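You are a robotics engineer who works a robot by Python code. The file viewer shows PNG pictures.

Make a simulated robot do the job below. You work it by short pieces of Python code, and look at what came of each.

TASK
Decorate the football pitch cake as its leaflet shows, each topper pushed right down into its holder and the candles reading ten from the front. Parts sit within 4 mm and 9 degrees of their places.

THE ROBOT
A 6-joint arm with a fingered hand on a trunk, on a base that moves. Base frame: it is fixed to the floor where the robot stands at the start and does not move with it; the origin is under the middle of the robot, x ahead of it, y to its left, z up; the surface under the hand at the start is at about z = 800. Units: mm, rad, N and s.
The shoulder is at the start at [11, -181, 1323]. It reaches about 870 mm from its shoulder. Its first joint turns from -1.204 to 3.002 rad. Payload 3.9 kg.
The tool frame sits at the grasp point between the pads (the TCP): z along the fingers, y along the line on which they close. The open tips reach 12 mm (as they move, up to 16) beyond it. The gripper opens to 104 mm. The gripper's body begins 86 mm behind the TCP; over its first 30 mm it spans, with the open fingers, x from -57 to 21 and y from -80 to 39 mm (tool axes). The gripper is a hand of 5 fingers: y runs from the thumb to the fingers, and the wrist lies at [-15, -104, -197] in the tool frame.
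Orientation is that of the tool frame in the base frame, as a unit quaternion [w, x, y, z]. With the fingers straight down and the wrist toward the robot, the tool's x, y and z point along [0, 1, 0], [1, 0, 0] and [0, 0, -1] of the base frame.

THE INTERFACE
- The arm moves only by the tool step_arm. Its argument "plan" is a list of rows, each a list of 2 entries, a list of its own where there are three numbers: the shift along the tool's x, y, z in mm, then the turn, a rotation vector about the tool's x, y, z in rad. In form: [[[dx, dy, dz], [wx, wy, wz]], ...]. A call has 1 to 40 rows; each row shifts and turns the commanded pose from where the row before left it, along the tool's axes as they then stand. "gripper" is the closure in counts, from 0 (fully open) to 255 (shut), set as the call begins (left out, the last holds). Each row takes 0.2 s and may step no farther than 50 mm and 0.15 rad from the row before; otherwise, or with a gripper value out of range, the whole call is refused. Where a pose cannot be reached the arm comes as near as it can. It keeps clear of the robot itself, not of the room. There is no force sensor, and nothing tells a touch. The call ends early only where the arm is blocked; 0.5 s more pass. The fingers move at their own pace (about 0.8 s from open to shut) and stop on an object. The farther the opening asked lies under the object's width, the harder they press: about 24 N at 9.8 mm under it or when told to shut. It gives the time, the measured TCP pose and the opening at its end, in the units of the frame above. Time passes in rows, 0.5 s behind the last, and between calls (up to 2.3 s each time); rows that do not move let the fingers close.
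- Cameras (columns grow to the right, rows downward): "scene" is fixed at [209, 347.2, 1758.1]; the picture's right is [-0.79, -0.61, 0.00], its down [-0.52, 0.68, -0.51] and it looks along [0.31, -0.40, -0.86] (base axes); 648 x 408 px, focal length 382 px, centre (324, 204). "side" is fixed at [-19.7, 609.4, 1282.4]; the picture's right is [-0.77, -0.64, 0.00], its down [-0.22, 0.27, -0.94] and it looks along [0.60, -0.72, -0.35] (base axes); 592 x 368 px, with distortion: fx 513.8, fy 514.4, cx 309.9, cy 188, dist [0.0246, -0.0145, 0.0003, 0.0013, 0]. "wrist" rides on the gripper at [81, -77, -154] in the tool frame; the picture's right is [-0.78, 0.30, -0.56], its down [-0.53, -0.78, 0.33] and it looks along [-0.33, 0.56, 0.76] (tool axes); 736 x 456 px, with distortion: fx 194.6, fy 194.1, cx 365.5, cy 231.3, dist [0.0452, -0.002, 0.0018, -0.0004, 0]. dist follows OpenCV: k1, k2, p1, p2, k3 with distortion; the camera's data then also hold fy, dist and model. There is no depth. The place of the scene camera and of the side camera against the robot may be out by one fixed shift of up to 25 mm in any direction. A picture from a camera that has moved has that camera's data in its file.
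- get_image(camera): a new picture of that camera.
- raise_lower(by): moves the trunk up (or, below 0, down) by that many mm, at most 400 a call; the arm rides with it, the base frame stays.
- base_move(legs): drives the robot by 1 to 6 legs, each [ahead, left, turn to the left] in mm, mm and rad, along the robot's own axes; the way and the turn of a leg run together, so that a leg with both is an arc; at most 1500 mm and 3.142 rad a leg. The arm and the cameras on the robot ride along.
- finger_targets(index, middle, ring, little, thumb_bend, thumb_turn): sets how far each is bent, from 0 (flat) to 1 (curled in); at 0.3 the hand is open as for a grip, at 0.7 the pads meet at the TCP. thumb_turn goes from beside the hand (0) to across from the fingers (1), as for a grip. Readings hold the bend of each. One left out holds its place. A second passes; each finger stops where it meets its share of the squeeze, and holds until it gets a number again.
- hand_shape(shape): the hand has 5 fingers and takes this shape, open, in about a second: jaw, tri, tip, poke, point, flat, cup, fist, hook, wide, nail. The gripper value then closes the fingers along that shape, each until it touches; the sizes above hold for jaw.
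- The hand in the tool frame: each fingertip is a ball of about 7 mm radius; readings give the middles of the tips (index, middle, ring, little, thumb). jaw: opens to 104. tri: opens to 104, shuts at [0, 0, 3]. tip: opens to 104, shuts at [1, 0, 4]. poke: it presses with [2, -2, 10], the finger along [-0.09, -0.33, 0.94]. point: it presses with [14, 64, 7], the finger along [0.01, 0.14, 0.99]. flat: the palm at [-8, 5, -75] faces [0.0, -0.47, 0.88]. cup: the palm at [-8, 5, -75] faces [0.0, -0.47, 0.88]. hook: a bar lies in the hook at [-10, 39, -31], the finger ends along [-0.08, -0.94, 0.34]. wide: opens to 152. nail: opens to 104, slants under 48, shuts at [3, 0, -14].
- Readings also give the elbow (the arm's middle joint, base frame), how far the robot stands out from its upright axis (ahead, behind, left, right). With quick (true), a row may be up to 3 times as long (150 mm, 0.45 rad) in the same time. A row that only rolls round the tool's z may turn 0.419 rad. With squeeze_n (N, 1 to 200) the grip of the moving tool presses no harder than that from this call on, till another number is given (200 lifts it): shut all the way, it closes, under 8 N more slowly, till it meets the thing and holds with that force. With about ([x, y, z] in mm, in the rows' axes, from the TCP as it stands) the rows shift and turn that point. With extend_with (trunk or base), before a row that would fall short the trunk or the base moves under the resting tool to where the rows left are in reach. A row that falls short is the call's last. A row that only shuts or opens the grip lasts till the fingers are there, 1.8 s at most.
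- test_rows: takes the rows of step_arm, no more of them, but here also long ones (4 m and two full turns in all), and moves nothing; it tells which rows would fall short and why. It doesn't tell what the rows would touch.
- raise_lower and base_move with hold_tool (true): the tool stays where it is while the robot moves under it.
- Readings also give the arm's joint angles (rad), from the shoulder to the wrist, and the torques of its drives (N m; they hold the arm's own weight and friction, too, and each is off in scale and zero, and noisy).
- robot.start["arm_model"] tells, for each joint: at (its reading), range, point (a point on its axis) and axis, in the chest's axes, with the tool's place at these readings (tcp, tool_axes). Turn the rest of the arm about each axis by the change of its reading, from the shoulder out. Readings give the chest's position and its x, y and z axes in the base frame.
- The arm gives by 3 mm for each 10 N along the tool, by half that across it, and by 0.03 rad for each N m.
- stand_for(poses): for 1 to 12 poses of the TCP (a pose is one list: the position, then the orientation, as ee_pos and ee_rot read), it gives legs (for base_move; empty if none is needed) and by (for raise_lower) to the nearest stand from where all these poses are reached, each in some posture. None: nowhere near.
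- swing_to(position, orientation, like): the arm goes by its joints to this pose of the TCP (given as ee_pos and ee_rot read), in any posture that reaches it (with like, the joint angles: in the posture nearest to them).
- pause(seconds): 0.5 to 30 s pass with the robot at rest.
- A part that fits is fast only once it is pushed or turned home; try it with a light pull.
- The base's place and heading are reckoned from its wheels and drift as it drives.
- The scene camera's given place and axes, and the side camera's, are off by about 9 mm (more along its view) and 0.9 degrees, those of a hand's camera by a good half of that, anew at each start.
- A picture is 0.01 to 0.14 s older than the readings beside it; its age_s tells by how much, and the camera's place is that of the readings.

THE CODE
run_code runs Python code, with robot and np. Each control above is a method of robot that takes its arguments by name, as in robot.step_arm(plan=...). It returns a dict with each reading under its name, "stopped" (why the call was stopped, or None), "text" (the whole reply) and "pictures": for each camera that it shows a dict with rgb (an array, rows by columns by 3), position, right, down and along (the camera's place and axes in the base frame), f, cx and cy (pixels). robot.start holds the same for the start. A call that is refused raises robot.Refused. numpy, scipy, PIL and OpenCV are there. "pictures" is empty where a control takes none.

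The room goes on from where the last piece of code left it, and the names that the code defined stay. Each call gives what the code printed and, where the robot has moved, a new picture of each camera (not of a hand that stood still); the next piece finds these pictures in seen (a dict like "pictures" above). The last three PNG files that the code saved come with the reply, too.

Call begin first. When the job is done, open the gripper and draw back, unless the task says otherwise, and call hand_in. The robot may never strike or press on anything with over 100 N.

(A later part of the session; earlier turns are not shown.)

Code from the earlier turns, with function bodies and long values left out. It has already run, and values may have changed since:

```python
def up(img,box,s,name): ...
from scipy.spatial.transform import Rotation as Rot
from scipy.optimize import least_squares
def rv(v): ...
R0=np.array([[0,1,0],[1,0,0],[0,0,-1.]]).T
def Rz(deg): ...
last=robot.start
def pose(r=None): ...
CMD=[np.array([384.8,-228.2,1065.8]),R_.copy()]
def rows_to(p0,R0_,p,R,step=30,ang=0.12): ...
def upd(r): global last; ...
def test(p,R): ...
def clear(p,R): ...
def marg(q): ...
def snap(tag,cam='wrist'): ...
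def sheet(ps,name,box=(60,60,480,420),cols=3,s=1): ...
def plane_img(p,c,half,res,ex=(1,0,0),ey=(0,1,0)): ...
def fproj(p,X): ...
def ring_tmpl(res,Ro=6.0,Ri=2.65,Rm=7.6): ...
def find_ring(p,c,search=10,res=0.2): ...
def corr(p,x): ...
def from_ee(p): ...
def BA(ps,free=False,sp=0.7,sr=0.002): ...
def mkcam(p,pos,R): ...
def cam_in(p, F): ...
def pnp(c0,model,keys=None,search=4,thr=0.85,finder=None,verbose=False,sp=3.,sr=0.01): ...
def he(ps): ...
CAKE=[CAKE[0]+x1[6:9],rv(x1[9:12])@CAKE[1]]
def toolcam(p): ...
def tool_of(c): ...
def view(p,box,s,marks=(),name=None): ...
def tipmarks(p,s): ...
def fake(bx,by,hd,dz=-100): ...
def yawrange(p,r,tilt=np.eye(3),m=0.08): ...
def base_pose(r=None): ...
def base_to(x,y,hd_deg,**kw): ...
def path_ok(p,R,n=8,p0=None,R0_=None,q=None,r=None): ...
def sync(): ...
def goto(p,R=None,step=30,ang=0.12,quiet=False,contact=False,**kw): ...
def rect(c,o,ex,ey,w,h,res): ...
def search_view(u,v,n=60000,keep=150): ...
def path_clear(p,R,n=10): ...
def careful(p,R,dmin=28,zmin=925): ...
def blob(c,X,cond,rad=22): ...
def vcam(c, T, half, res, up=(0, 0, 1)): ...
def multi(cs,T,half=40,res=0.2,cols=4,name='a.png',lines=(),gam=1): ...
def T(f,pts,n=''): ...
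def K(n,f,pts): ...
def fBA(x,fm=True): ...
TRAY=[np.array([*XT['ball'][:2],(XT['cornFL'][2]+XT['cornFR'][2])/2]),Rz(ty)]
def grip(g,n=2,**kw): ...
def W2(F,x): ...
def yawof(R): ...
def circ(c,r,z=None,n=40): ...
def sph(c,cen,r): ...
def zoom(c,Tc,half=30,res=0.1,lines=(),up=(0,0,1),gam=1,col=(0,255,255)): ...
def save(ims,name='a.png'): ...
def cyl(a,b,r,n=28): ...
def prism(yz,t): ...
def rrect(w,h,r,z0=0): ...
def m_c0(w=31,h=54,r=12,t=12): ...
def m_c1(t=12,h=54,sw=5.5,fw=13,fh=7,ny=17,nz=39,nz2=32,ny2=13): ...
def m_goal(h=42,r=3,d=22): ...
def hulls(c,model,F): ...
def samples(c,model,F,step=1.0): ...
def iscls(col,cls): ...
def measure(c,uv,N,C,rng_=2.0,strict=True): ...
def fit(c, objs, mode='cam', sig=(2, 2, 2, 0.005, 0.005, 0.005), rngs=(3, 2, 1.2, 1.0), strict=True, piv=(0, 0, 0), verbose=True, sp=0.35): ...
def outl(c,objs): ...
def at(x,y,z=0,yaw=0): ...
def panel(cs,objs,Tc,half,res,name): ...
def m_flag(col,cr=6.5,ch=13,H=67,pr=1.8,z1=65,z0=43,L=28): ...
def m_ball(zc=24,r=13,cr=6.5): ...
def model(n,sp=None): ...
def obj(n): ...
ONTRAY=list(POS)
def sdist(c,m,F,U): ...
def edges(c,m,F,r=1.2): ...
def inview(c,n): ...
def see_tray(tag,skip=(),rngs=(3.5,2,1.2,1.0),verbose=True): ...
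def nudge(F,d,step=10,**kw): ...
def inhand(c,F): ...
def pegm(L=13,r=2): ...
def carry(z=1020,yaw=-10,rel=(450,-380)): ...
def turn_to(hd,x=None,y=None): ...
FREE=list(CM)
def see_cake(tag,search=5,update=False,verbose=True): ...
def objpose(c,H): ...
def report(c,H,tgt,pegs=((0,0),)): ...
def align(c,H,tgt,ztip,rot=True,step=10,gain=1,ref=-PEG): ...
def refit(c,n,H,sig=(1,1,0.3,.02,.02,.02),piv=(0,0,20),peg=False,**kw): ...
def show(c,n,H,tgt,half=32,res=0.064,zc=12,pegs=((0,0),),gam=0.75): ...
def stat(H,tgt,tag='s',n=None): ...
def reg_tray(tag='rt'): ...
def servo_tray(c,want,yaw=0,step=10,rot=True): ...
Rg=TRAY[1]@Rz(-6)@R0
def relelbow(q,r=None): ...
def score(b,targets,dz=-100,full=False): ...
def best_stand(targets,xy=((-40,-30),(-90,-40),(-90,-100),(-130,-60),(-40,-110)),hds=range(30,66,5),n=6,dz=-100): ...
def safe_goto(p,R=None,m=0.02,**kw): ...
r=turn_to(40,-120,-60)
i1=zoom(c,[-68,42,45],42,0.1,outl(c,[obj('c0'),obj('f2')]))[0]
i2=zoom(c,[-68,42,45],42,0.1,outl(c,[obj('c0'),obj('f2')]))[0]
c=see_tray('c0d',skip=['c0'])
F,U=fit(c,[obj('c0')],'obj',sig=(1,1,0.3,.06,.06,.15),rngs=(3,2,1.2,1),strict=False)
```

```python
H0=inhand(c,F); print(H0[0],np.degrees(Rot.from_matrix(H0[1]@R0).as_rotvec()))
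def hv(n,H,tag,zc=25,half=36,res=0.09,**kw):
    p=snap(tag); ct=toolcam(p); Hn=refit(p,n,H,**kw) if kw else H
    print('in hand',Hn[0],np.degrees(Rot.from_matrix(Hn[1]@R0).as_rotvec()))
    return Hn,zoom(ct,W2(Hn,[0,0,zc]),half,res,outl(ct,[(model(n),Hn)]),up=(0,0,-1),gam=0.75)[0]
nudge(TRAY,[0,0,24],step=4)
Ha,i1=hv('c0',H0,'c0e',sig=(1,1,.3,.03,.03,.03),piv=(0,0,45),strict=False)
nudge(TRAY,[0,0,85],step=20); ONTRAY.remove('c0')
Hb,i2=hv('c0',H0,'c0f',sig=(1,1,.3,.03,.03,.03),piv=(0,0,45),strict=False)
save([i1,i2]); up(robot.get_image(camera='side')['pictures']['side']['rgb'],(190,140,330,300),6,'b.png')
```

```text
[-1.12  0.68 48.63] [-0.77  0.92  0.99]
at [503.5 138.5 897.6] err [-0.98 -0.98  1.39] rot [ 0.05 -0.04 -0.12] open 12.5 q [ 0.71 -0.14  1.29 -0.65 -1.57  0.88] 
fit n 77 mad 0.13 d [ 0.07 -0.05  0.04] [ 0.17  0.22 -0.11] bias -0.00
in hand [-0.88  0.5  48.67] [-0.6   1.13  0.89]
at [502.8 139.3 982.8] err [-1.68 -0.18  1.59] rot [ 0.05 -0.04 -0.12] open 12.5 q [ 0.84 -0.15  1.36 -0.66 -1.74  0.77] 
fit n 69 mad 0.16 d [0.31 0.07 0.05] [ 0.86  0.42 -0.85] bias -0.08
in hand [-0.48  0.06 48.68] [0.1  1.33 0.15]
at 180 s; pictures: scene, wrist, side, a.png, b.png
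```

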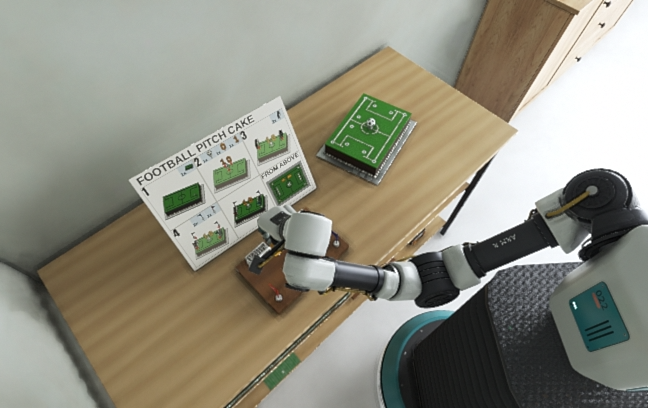

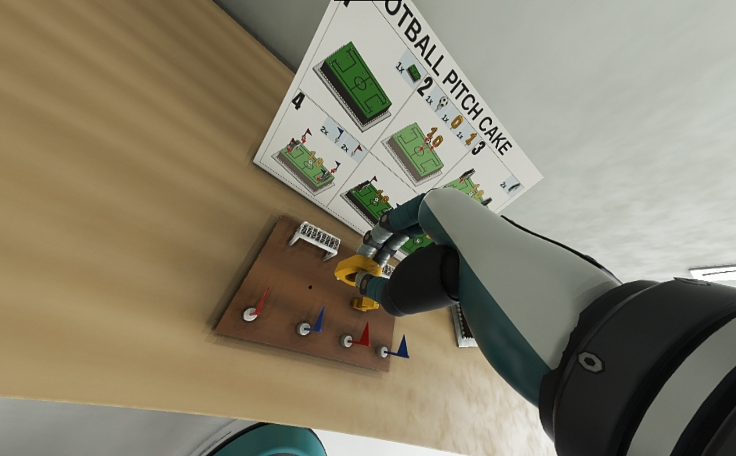

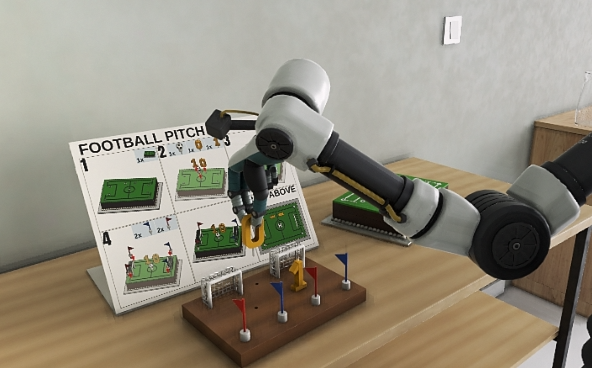

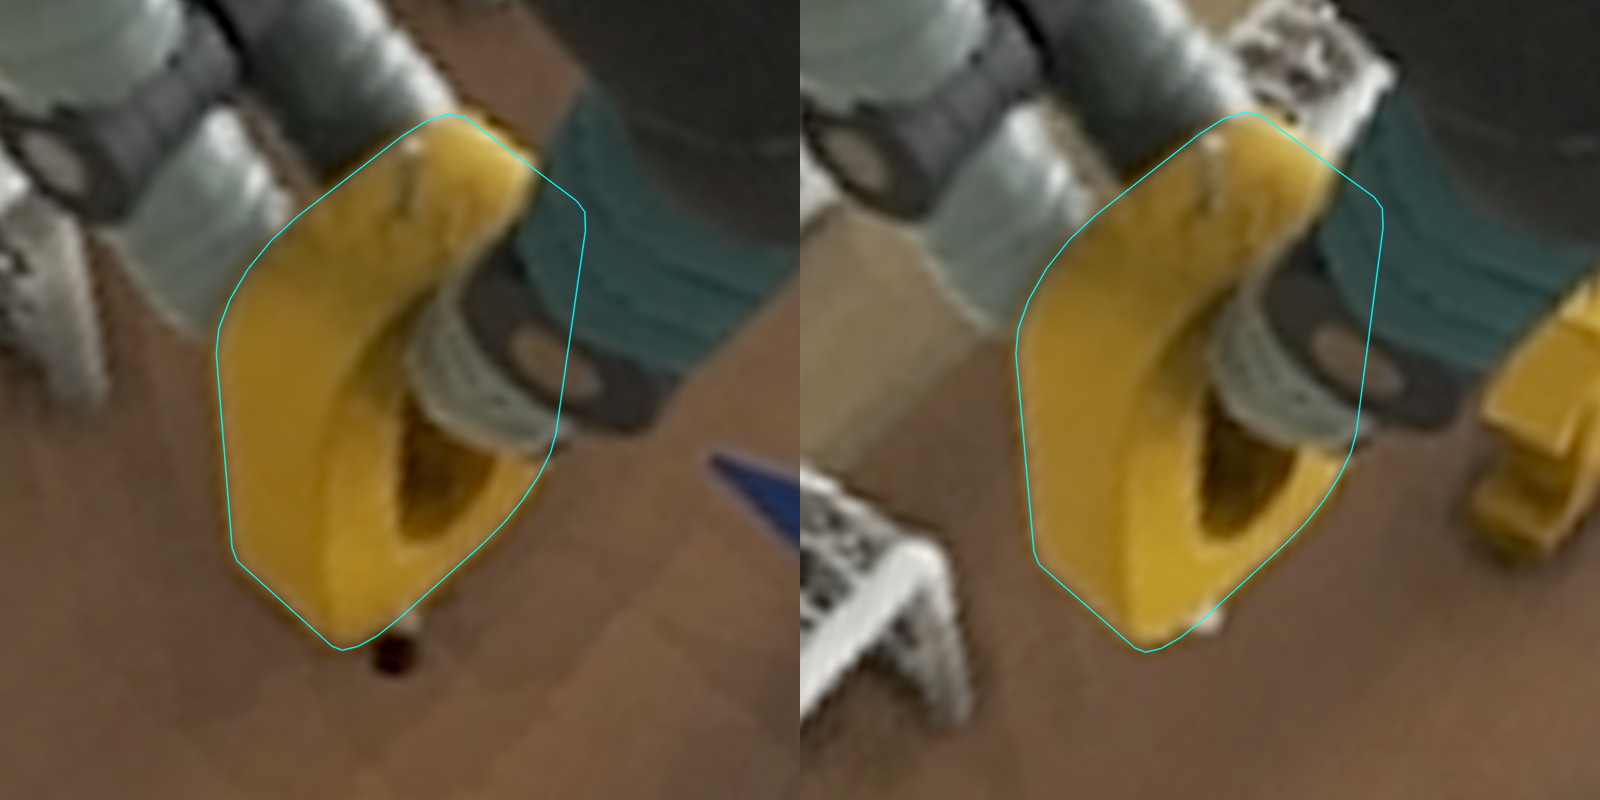

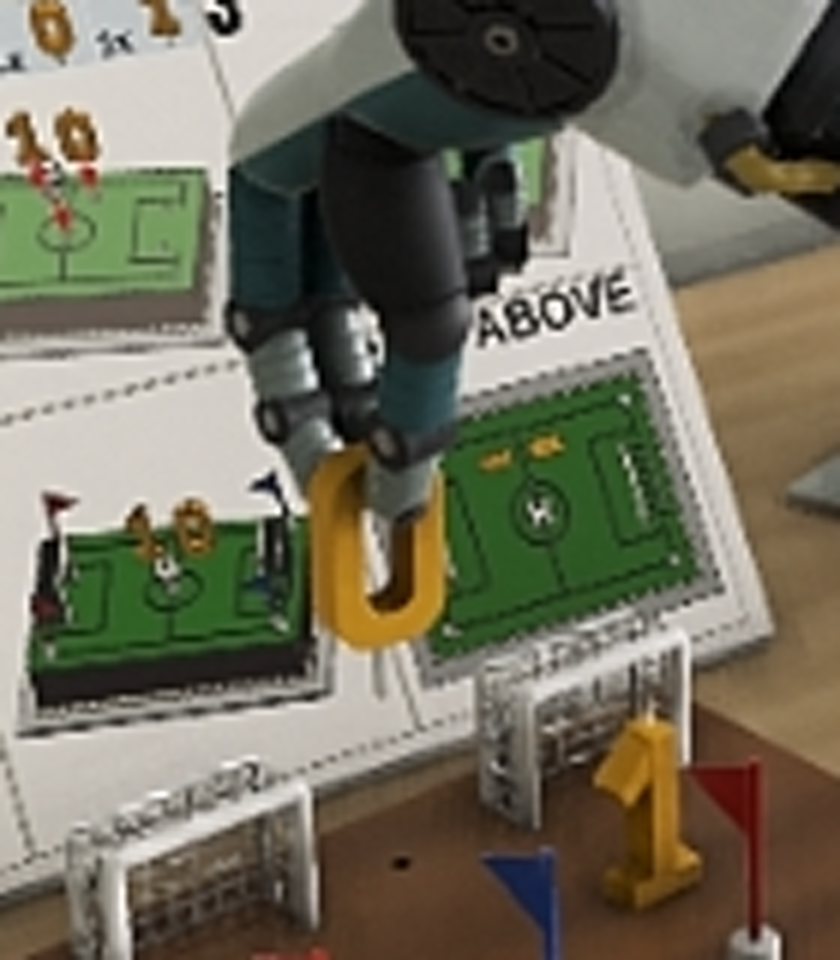

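```python
H0=Ha
carry(1030); r=turn_to(16,-40,-45)
TG=at(52,-24)
safe_goto(W2(CAKE,[52,-24,165]),CAKE[1]@R0,step=25,ang=0.1)
safe_goto(W2(CAKE,[52,-24,110]),step=20)
c=see_cake('k1',search=14,update=True)
H0b=refit(c,'c0',H0,sig=(1,1,.3,.03,.03,.03),piv=(0,0,45),peg=True); report(c,H0,TG); report(c,H0b,TG)
save([show(c,'c0',H0b,TG,zc=20,half=36,res=0.072)])
```

```text
at [ 469.9  -64.3 1031.4] err [-0.48 -1.65  1.4 ] rot [ 0.1  -0.06 -0.07] open 12.5 q [ 0.28  1.04  2.25  0.83 -1.61  0.71] 
base [-43.3 -45.4] 15.813635145610723 tcp [ 494.1 -288.4 1031. ] cmd diff [ 0.88 -0.01  1.  ] [ 0.17 -0.15 -0.06]
at [ 626.2 -410.6 1020.6] err [-0.66  0.11 -1.31] rot [0.16 0.01 0.19] open 12.0 q [ 0.71  0.83  1.49  0.72 -1.53  0.08] 
at [ 625.9 -410.7  968.4] err [-0.96  0.01  1.49] rot [0.16 0.01 0.1 ] open 10.4 q [ 0.6   0.82  1.47  0.72 -1.41  0.08] 
pnp n 9 ['FL', 'BL', 'FR', 'GLF', 'GLB', 'GRF', 'GRB', 'C1', 'C0'] rms 0.067 shift [ 0.6   0.89 -0.32]
cake [ 572.37 -392.82  857.23] 5.797903352805965
tool in cake [ 52.11 -23.72 111.27] yaw 0.07 z axis [  0.15   0.12 -57.3 ]
fit n 64 mad 0.12 d [ 0.68 -0.4   0.16] [ 2.   -1.57  1.67] bias -0.36
  base [ 0.74 -0.5  62.61] tips [array([ 0.96, -0.16, 46.61])] rot [ 1.25 -0.76 -0.82]
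  base [-1.21 -1.06 62.44] tips [array([-1.55, -1.15, 46.44])] rot [-0.34  1.21 -2.5 ]
at 190 s; pictures: scene, wrist, side, a.png
```

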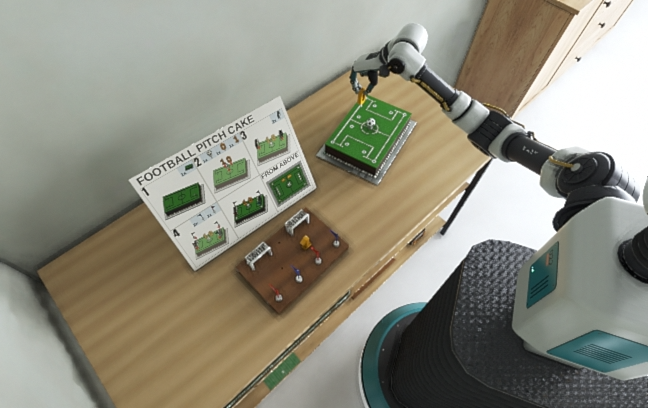

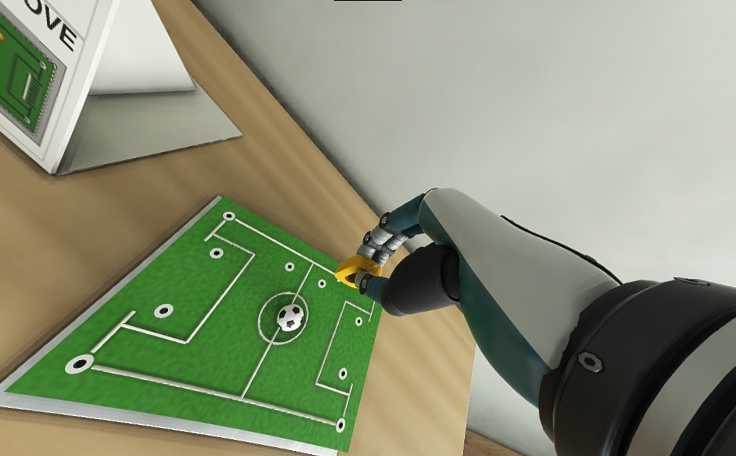

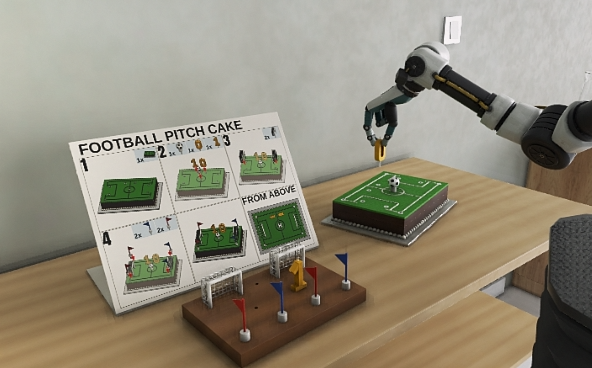

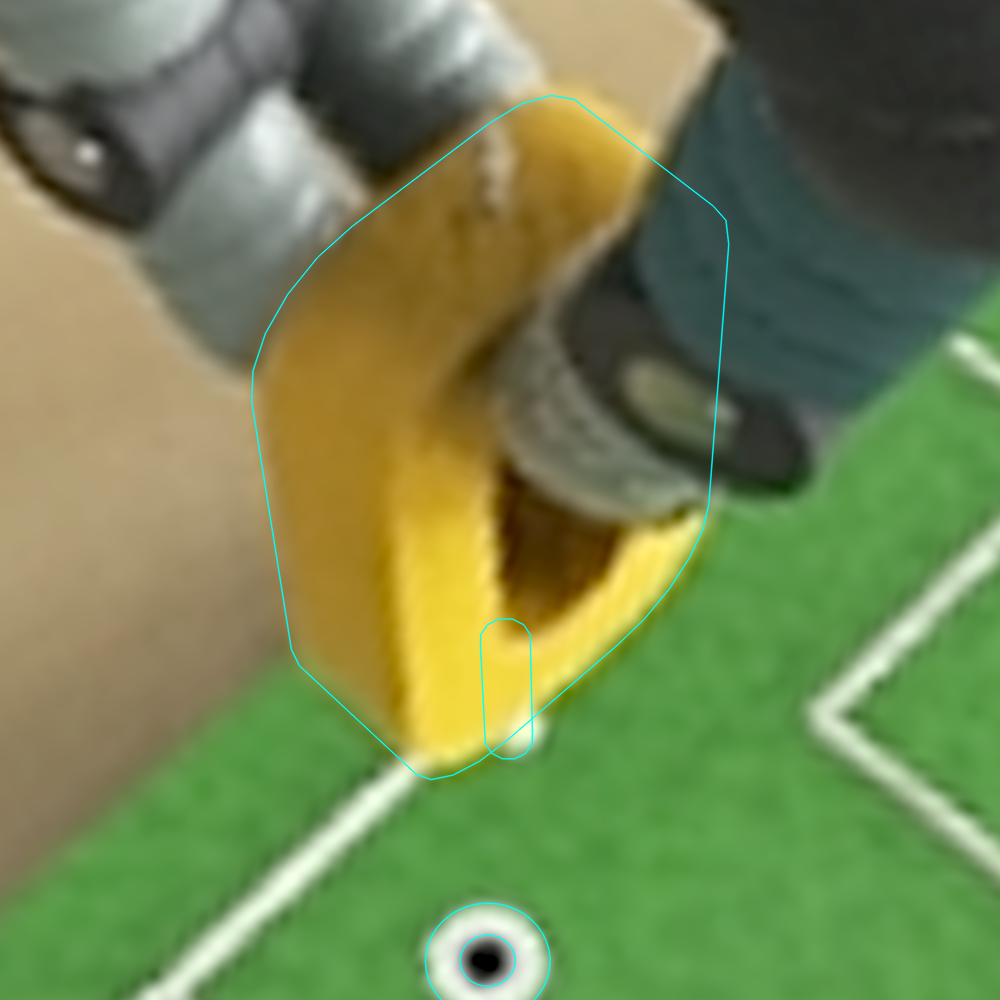

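```python
H0=H0b; FREE.remove('C0')
align(c,H0,TG,12,rot=False); c=see_cake('k2'); 
H0=refit(c,'c0',H0,sig=(1,1,.3,.03,.03,.03),piv=(0,0,45),peg=True,rngs=(2,1.2,1)); report(c,H0,TG); i1=show(c,'c0',H0,TG,zc=20,half=34,res=0.08)
print(last['fingertips'],last['opening'])
upd(robot.pause(seconds=2)); c=see_cake('k2b',verbose=False)
H0=refit(c,'c0',H0,sig=(1,1,.3,.03,.03,.03),piv=(0,0,45),peg=True); report(c,H0,TG); i2=show(c,'c0',H0,TG,zc=20,half=34,res=0.08)
print(last['fingertips'],last['opening'])
save([i1,i2]); up(robot.get_image(camera='side')['pictures']['side']['rgb'],(340,110,430,210),10,'b.png')
```

```text
pnp n 8 ['FL', 'BL', 'FR', 'GLF', 'GLB', 'GRF', 'GRB', 'C1'] rms 0.078 shift [-1.49 -1.67 -0.09]
tool in cake [ 53.25 -22.72  76.86] yaw 0.05 z axis [  0.1   0.1 -57.3]
fit n 56 mad 0.10 d [ 0.48 -0.81  0.11] [-1.46 -1.45 -0.22] bias -0.13
  base [ 0.21 -0.72 27.92] tips [array([ 0.26, -1.22, 11.93])] rot [-1.78 -0.22 -2.32]
[[9.0, 12.3, 4.4], [-7.9, 10.7, 3.5], [-24.8, -4.1, -65.8], [-36.6, -6.0, -71.3], [0.0, -12.6, 2.4]] 10.4
fit n 57 mad 0.10 d [ 0.18 -0.37  0.05] [-0.6  -0.57 -0.45] bias -0.02
  base [ 0.32 -1.37 27.95] tips [array([ 0.55, -2.02, 11.97])] rot [-2.33 -0.84 -1.86]
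[[9.0, 12.3, 4.4], [-7.9, 10.7, 3.5], [-24.8, -4.1, -65.8], [-36.6, -6.0, -71.3], [0.0, -12.6, 2.4]] 10.4
at 193 s; pictures: scene, wrist, side, a.png, b.png
```

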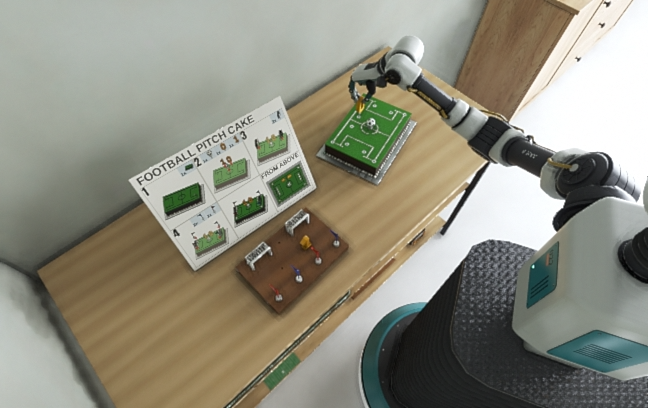

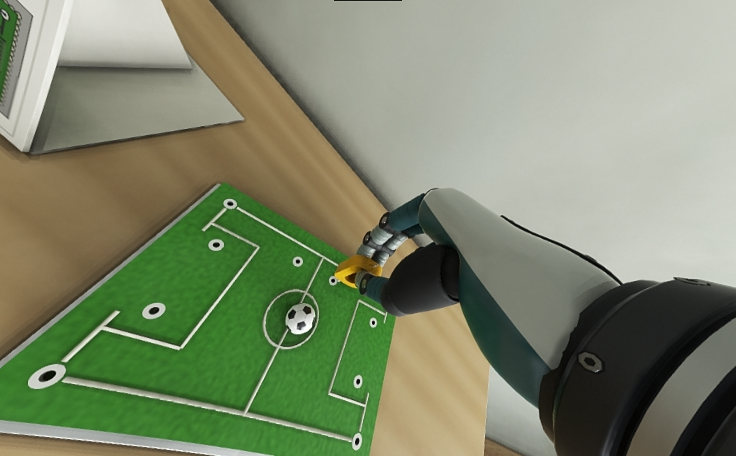

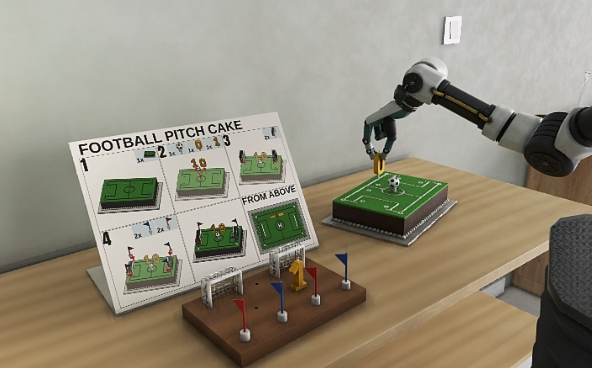

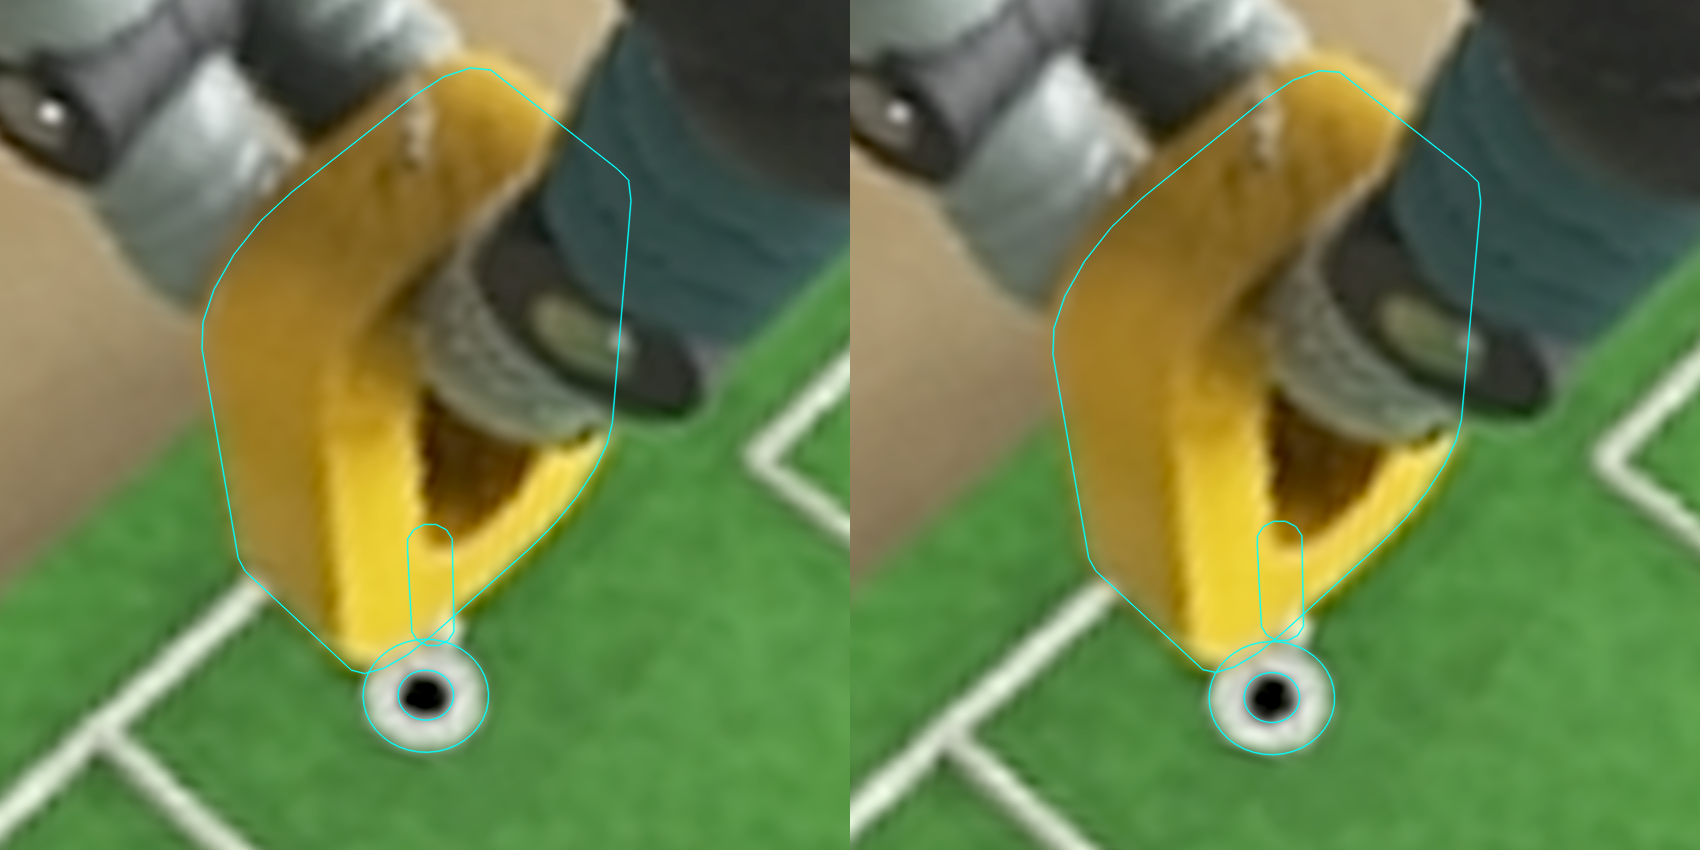

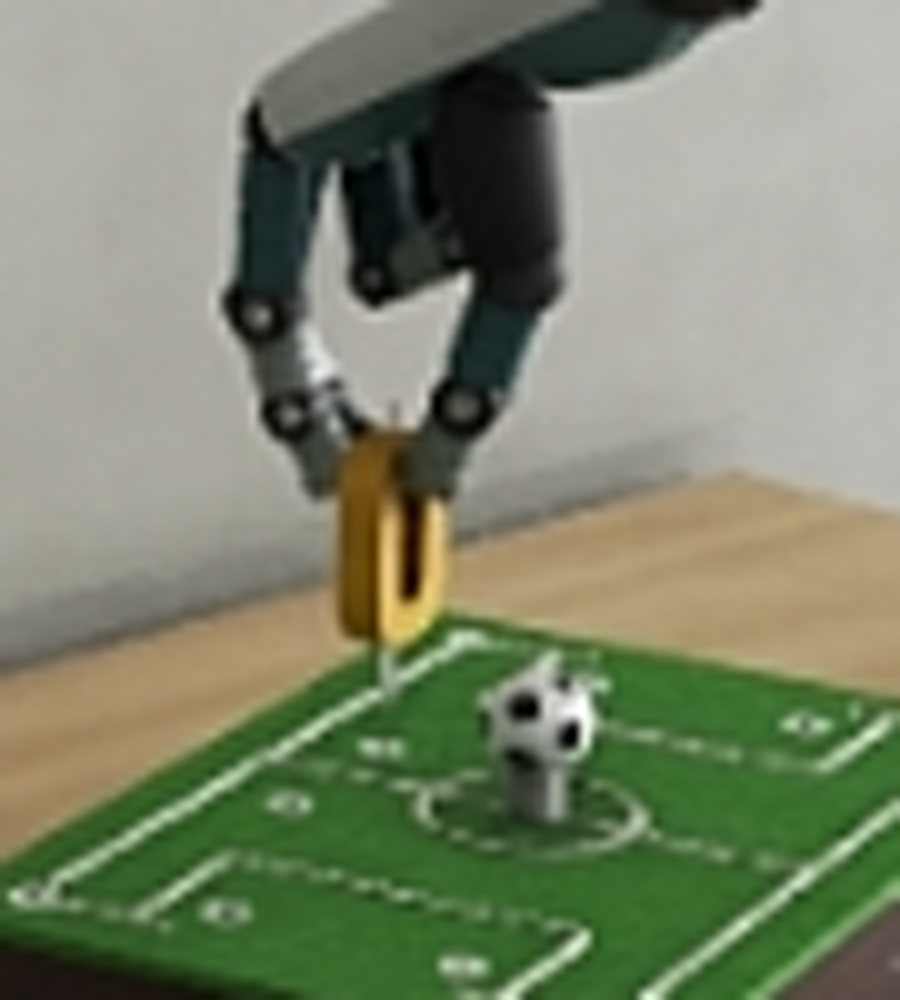

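```python
def fitH(p,n,H,pts=(),sig=(1.5,1.5,.4,.05,.05,.06),piv=(0,0,45),rngs=(2,1.3,1.0),strict=False,Hp=None,extra=(),verbose=True):
    # in-hand fit with a fixed prior Hp
    c=toolcam(p); Hp=Hp or H; piv=np.array(piv,float); sig=np.array(sig); m=model(n)+list(extra)
    def st(x): R=rv(x[3:6])@Hp[1]; return [Hp[0]+Hp[1]@piv+x[:3]-R@piv,R]
    x=np.r_[W2(H,piv)-W2(Hp,piv),Rot.from_matrix(H[1]@Hp[1].T).as_rotvec(),0]
    for r_ in rngs:
        F=st(x); P,N,C=samples(c,m,F); uv=fproj(c,P@F[1].T+F[0]); d=measure(c,uv,N,C,r_,strict); k=np.isfinite(d); P,N,U=P[k],N[k],uv[k]+d[k,None]*N[k]
        nq=7+2*len(pts)
        def f(x):
            F=st(x); return np.concatenate([(((fproj(c,P@F[1].T+F[0])-U)*N).sum(1)+x[6])/0.4]+[(fproj(c,W2(F,q))[0]-u)/s_ for q,u,s_ in pts]+[x[:6]/sig,x[6:]/0.1])
        def loss(z):
            rho=np.array([np.log1p(z),1/(1+z),-1/(1+z)**2]); rho[0,-nq:]=z[-nq:];rho[1,-nq:]=1;rho[2,-nq:]=0; return rho
        s=least_squares(f,x,loss=loss,x_scale=[1,1,1,.01,.01,.01,1]); x=s.x
    if verbose: print('fitH n',len(U),'mad %.2f'%(0.4*np.median(abs(s.fun[:-nq]))),'d',x[:3],np.degrees(x[3:6]),'bias %.2f'%x[6],'ptres',s.fun[-nq:-7])
    global LASTU; LASTU=U
    return st(x)
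_,f=zoom(c,W2(objpose(c,H0),[0,0,20]),34,0.08)
wick=f(1262-850,106)[1]; tip=f(1290-850,625)[1]
Hx=fitH(c,'c0',H0,Hp=Ha); report(c,Hx,TG)
Hy=fitH(c,'c0',H0,Hp=Ha,pts=[((0,0,59.2),wick,0.25),((0,0,-15.5),tip,0.4)]); report(c,Hy,TG)
save([show(c,'c0',h,TG,zc=20,half=34,res=0.08) for h in(Hx,Hy)])
```

```text
fitH n 90 mad 0.13 d [-0.36 -0.1   0.02] [ 1.86 -0.65  1.29] bias 0.01 ptres []
  base [ 0.28 -0.75 28.22] tips [array([-0.04, -0.58, 12.23])] rot [ 0.58  1.14 -2.12]
fitH n 91 mad 0.17 d [ 0.17 -0.29 -0.01] [ 1.59 -2.01  1.16] bias 0.07 ptres [ 1.31 -0.43 -0.21 -1.62]
  base [ 0.29 -1.3  28.25] tips [array([ 0.05, -1.51, 12.26])] rot [-0.78  0.86 -1.98]
at 193 s; pictures: a.png
```

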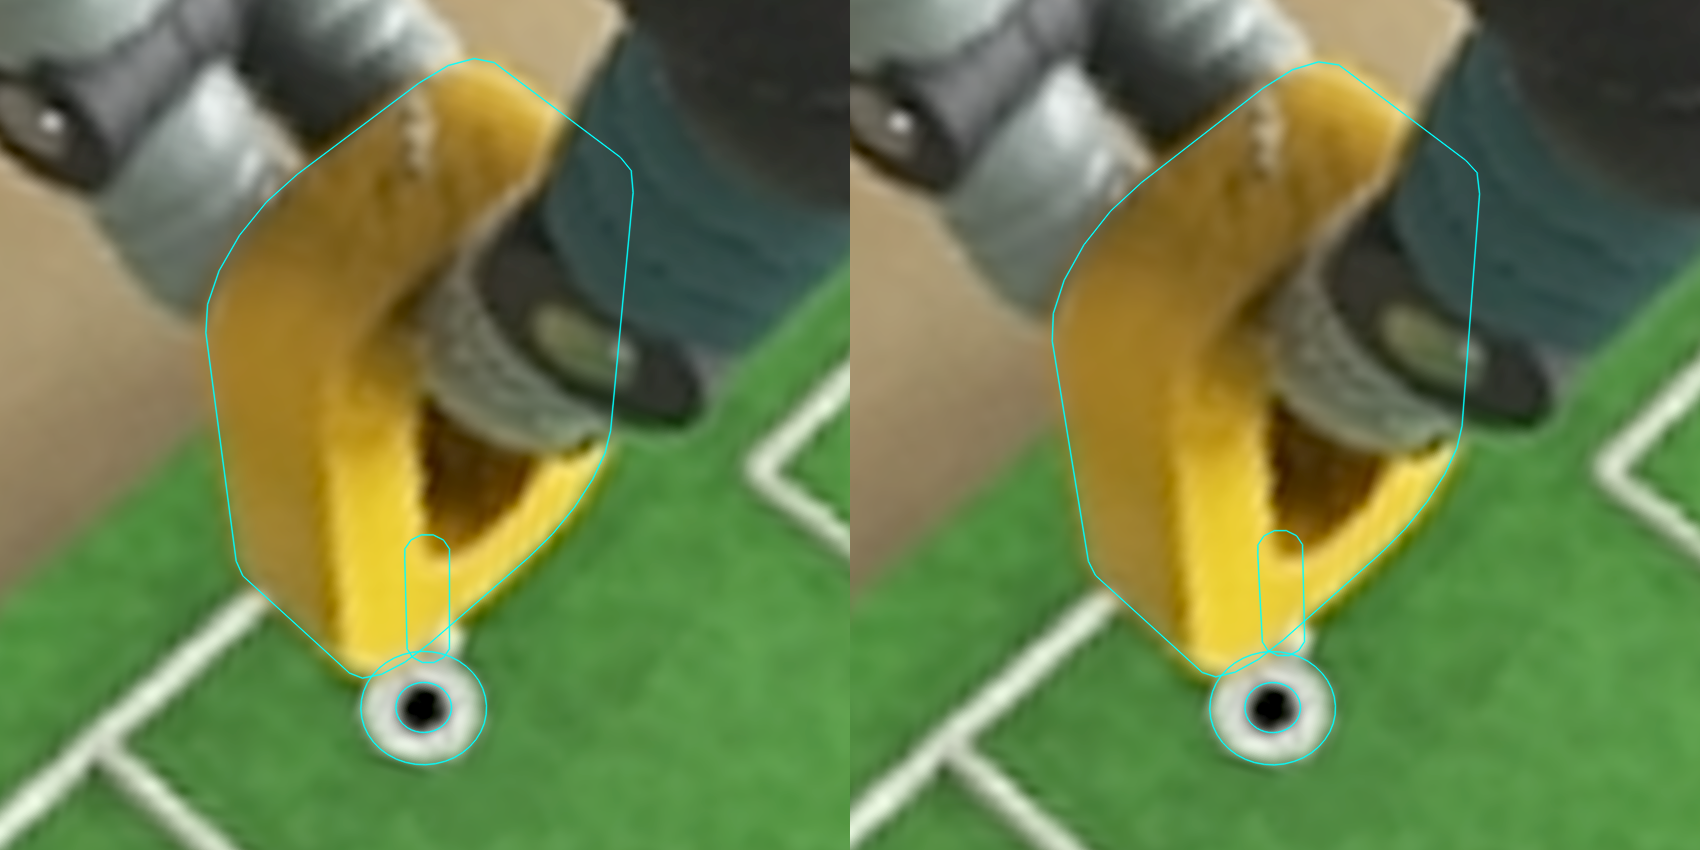

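```python
H0=[Hy[0]+np.array([-0.2,-0.25,0]),Hy[1]]
align(c,H0,TG,5); c=see_cake('k3',verbose=False); report(c,H0,TG)
align(c,H0,TG,2,rot=False,gain=0.7); c=see_cake('k4',verbose=False); report(c,H0,TG); i1=show(c,'c0',H0,TG,zc=5,half=22,res=0.055)
i2=zoom(c,W2(objpose(c,H0),[0,0,5]),22,0.055,gam=.75)[0]
save([i1,i2]); up(robot.get_image(camera='side')['pictures']['side']['rgb'],(355,140,415,200),14,'b.png')
```

```text
base [ 0.03  0.12 21.5 ] tips [array([0.02, 0.08, 5.5 ])] rot [-0.14  0.05 -0.3 ]
  base [ 1.18  0.02 17.67] tips [array([ 1.2 , -0.02,  1.67])] rot [-0.12 -0.05 -0.25]
at 194 s; pictures: scene, wrist, side, a.png, b.png
```

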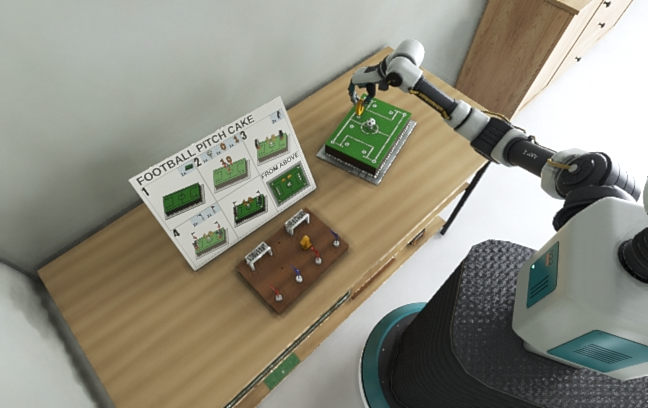

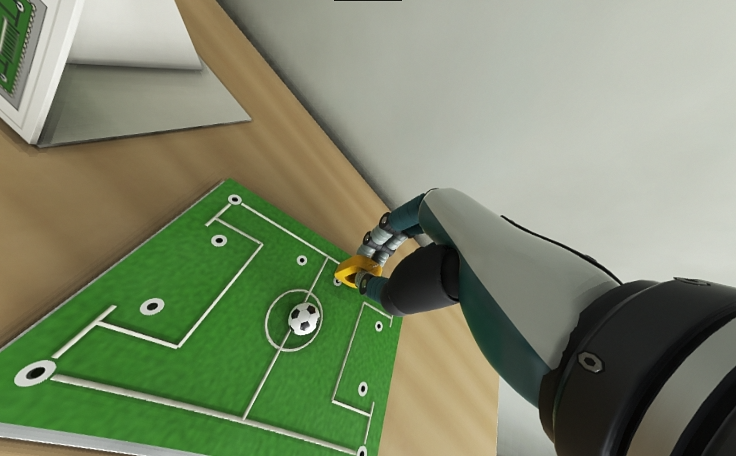

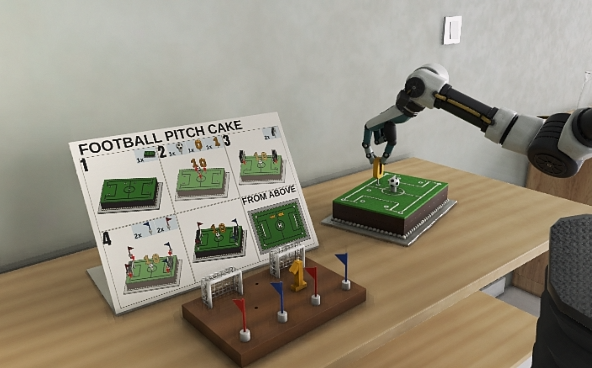

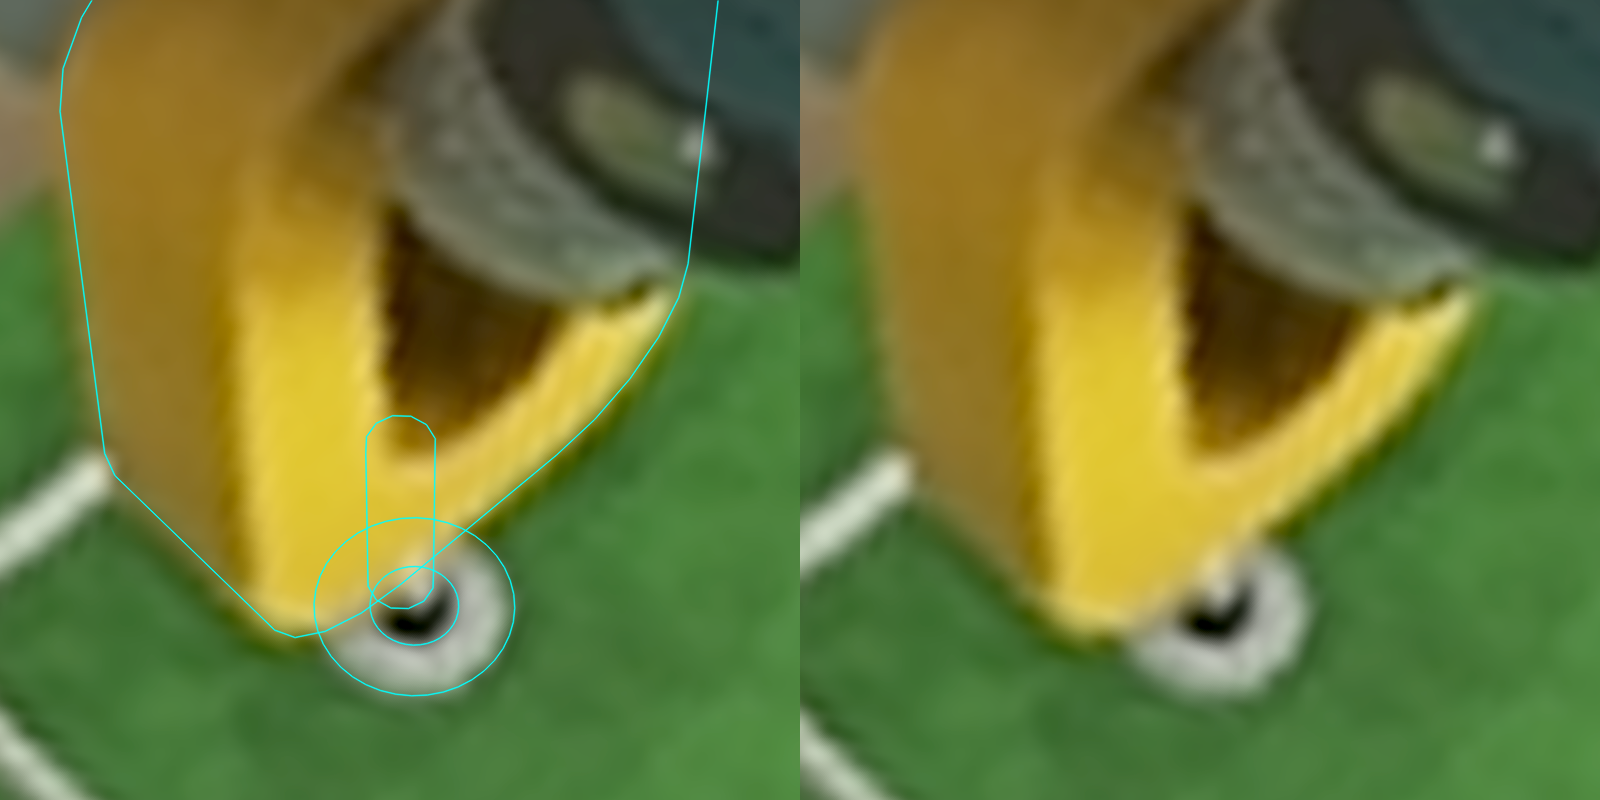

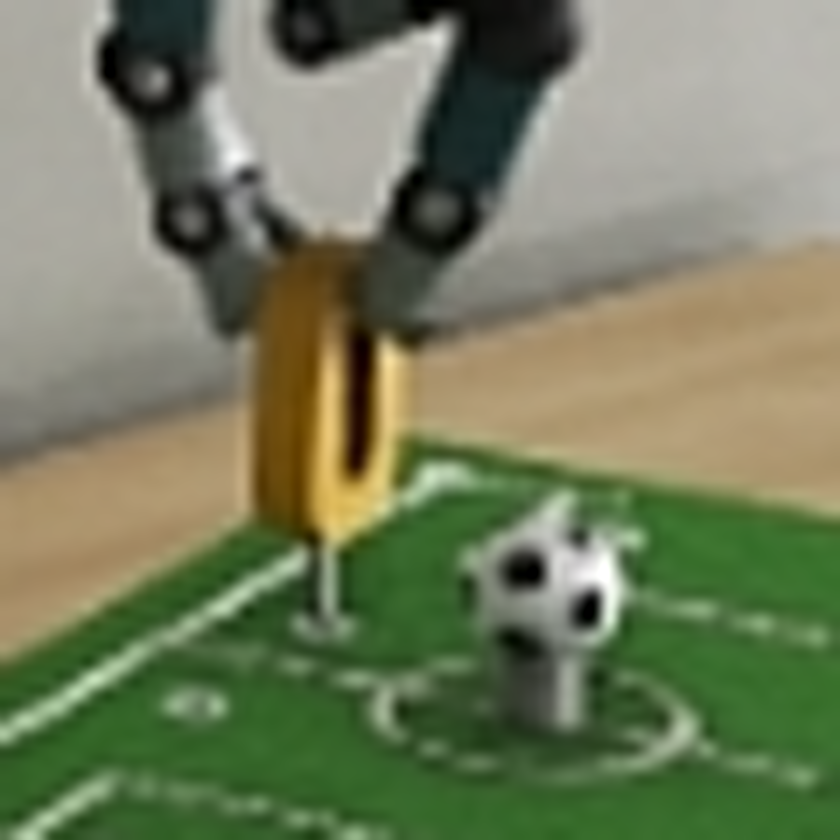

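```python
ims=[]
nudge(CAKE,[-0.6,0.3,0],quiet=True)
for dz in(-3,-3):
    nudge(CAKE,[0,0,dz],step=1.5,quiet=True,contact=True); c=stat(H0,TG); ims+=[show(c,'c0',H0,TG,zc=20,half=34,res=0.085)]
save(ims)
```

```text
cmd z 61.8 tool [ 52.23 -22.48  65.27] base [-0.06 -0.38 16.57] tq [15.35  6.67  4.84 -0.62  0.87 -0.19] open 12.2
cmd z 58.8 tool [ 52.22 -22.2   64.69] base [ 0.03 -0.11 15.99] tq [12.82  6.05  3.78 -0.47  0.13 -0.24] open 11.8
at 196 s; pictures: scene, wrist, side, a.png
```

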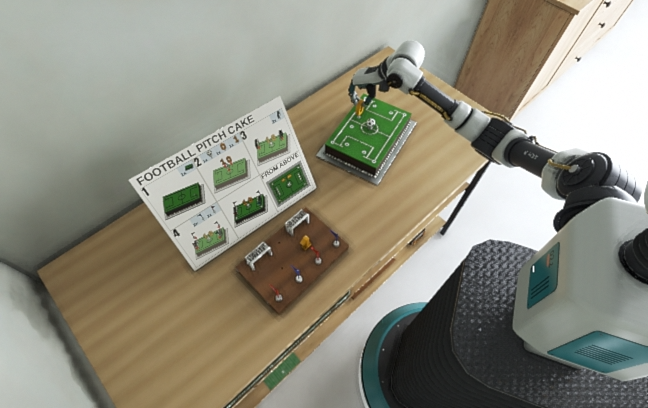

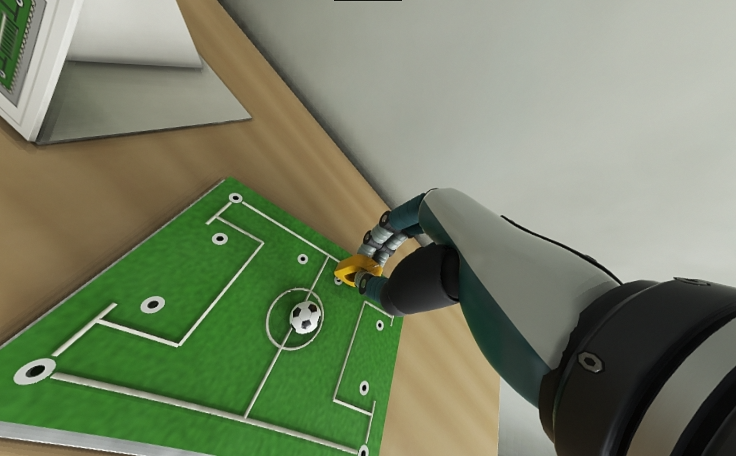

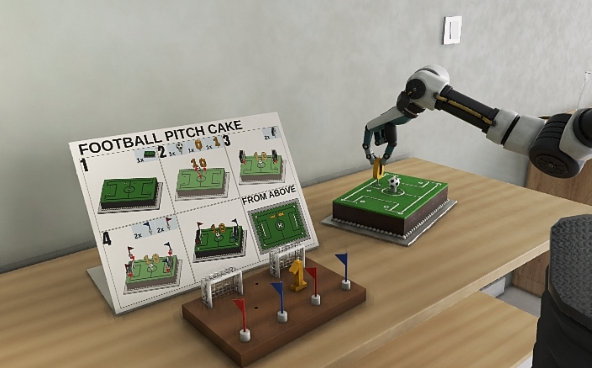

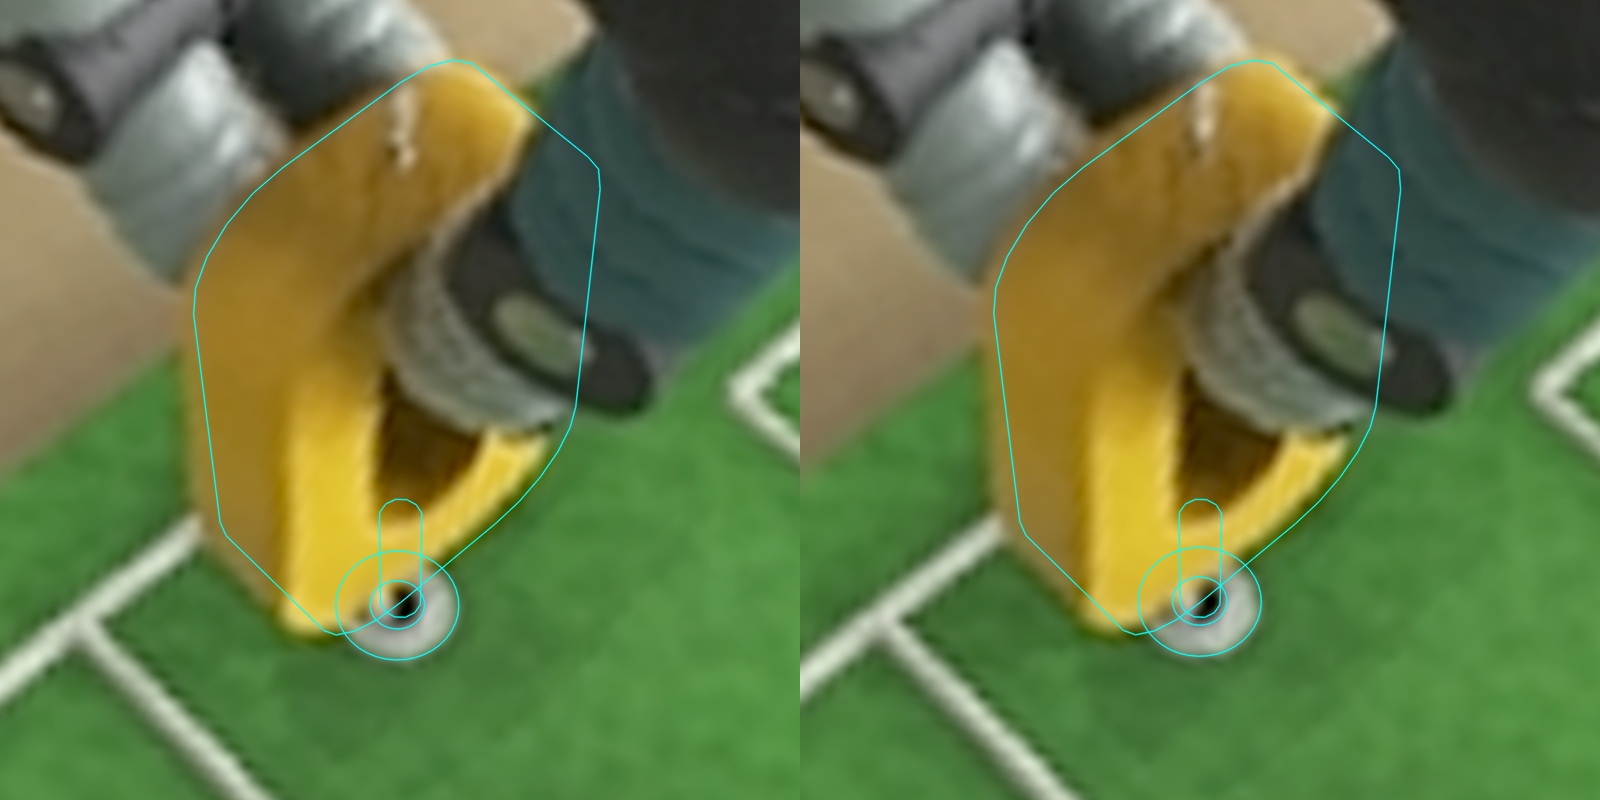

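```python
print(last['fingertips'])
nudge(CAKE,[0,0,18],step=4,quiet=True); c=stat(H0,TG); print(last['fingertips'])
H1=fitH(c,'c0',Ha,Hp=Ha,rngs=(3,2,1.3,1)); report(c,H1,TG)
save([show(c,'c0',H1,TG,zc=20,half=34,res=0.08),zoom(c,W2(objpose(c,H1),[0,0,20]),34,0.08,gam=.75)[0]])
up(robot.get_image(camera='side')['pictures']['side']['rgb'],(355,140,415,200),14,'b.png')
```

```text
[[8.6, 12.1, 2.7], [-7.4, 11.4, 3.4], [-24.8, -4.1, -65.8], [-36.6, -6.0, -71.3], [1.3, -12.2, 2.4]]
cmd z 76.8 tool [ 52.78 -22.05  77.98] base [ 0.46  0.12 29.28] tq [18.56  7.5   5.75 -0.69  0.93 -0.09] open 10.6
[[9.2, 12.3, 3.6], [-8.4, 11.1, 4.2], [-24.8, -4.1, -65.8], [-36.6, -6.0, -71.3], [-0.6, -10.9, 2.0]]
fitH n 93 mad 0.15 d [-0.28 -0.02  0.06] [ 2.3  -1.04  1.07] bias 0.00 ptres []
  base [ 0.42  0.64 29.23] tips [array([ 0.24,  0.88, 13.23])] rot [ 0.87  0.64 -0.17]
at 197 s; pictures: scene, wrist, side, a.png, b.png
```

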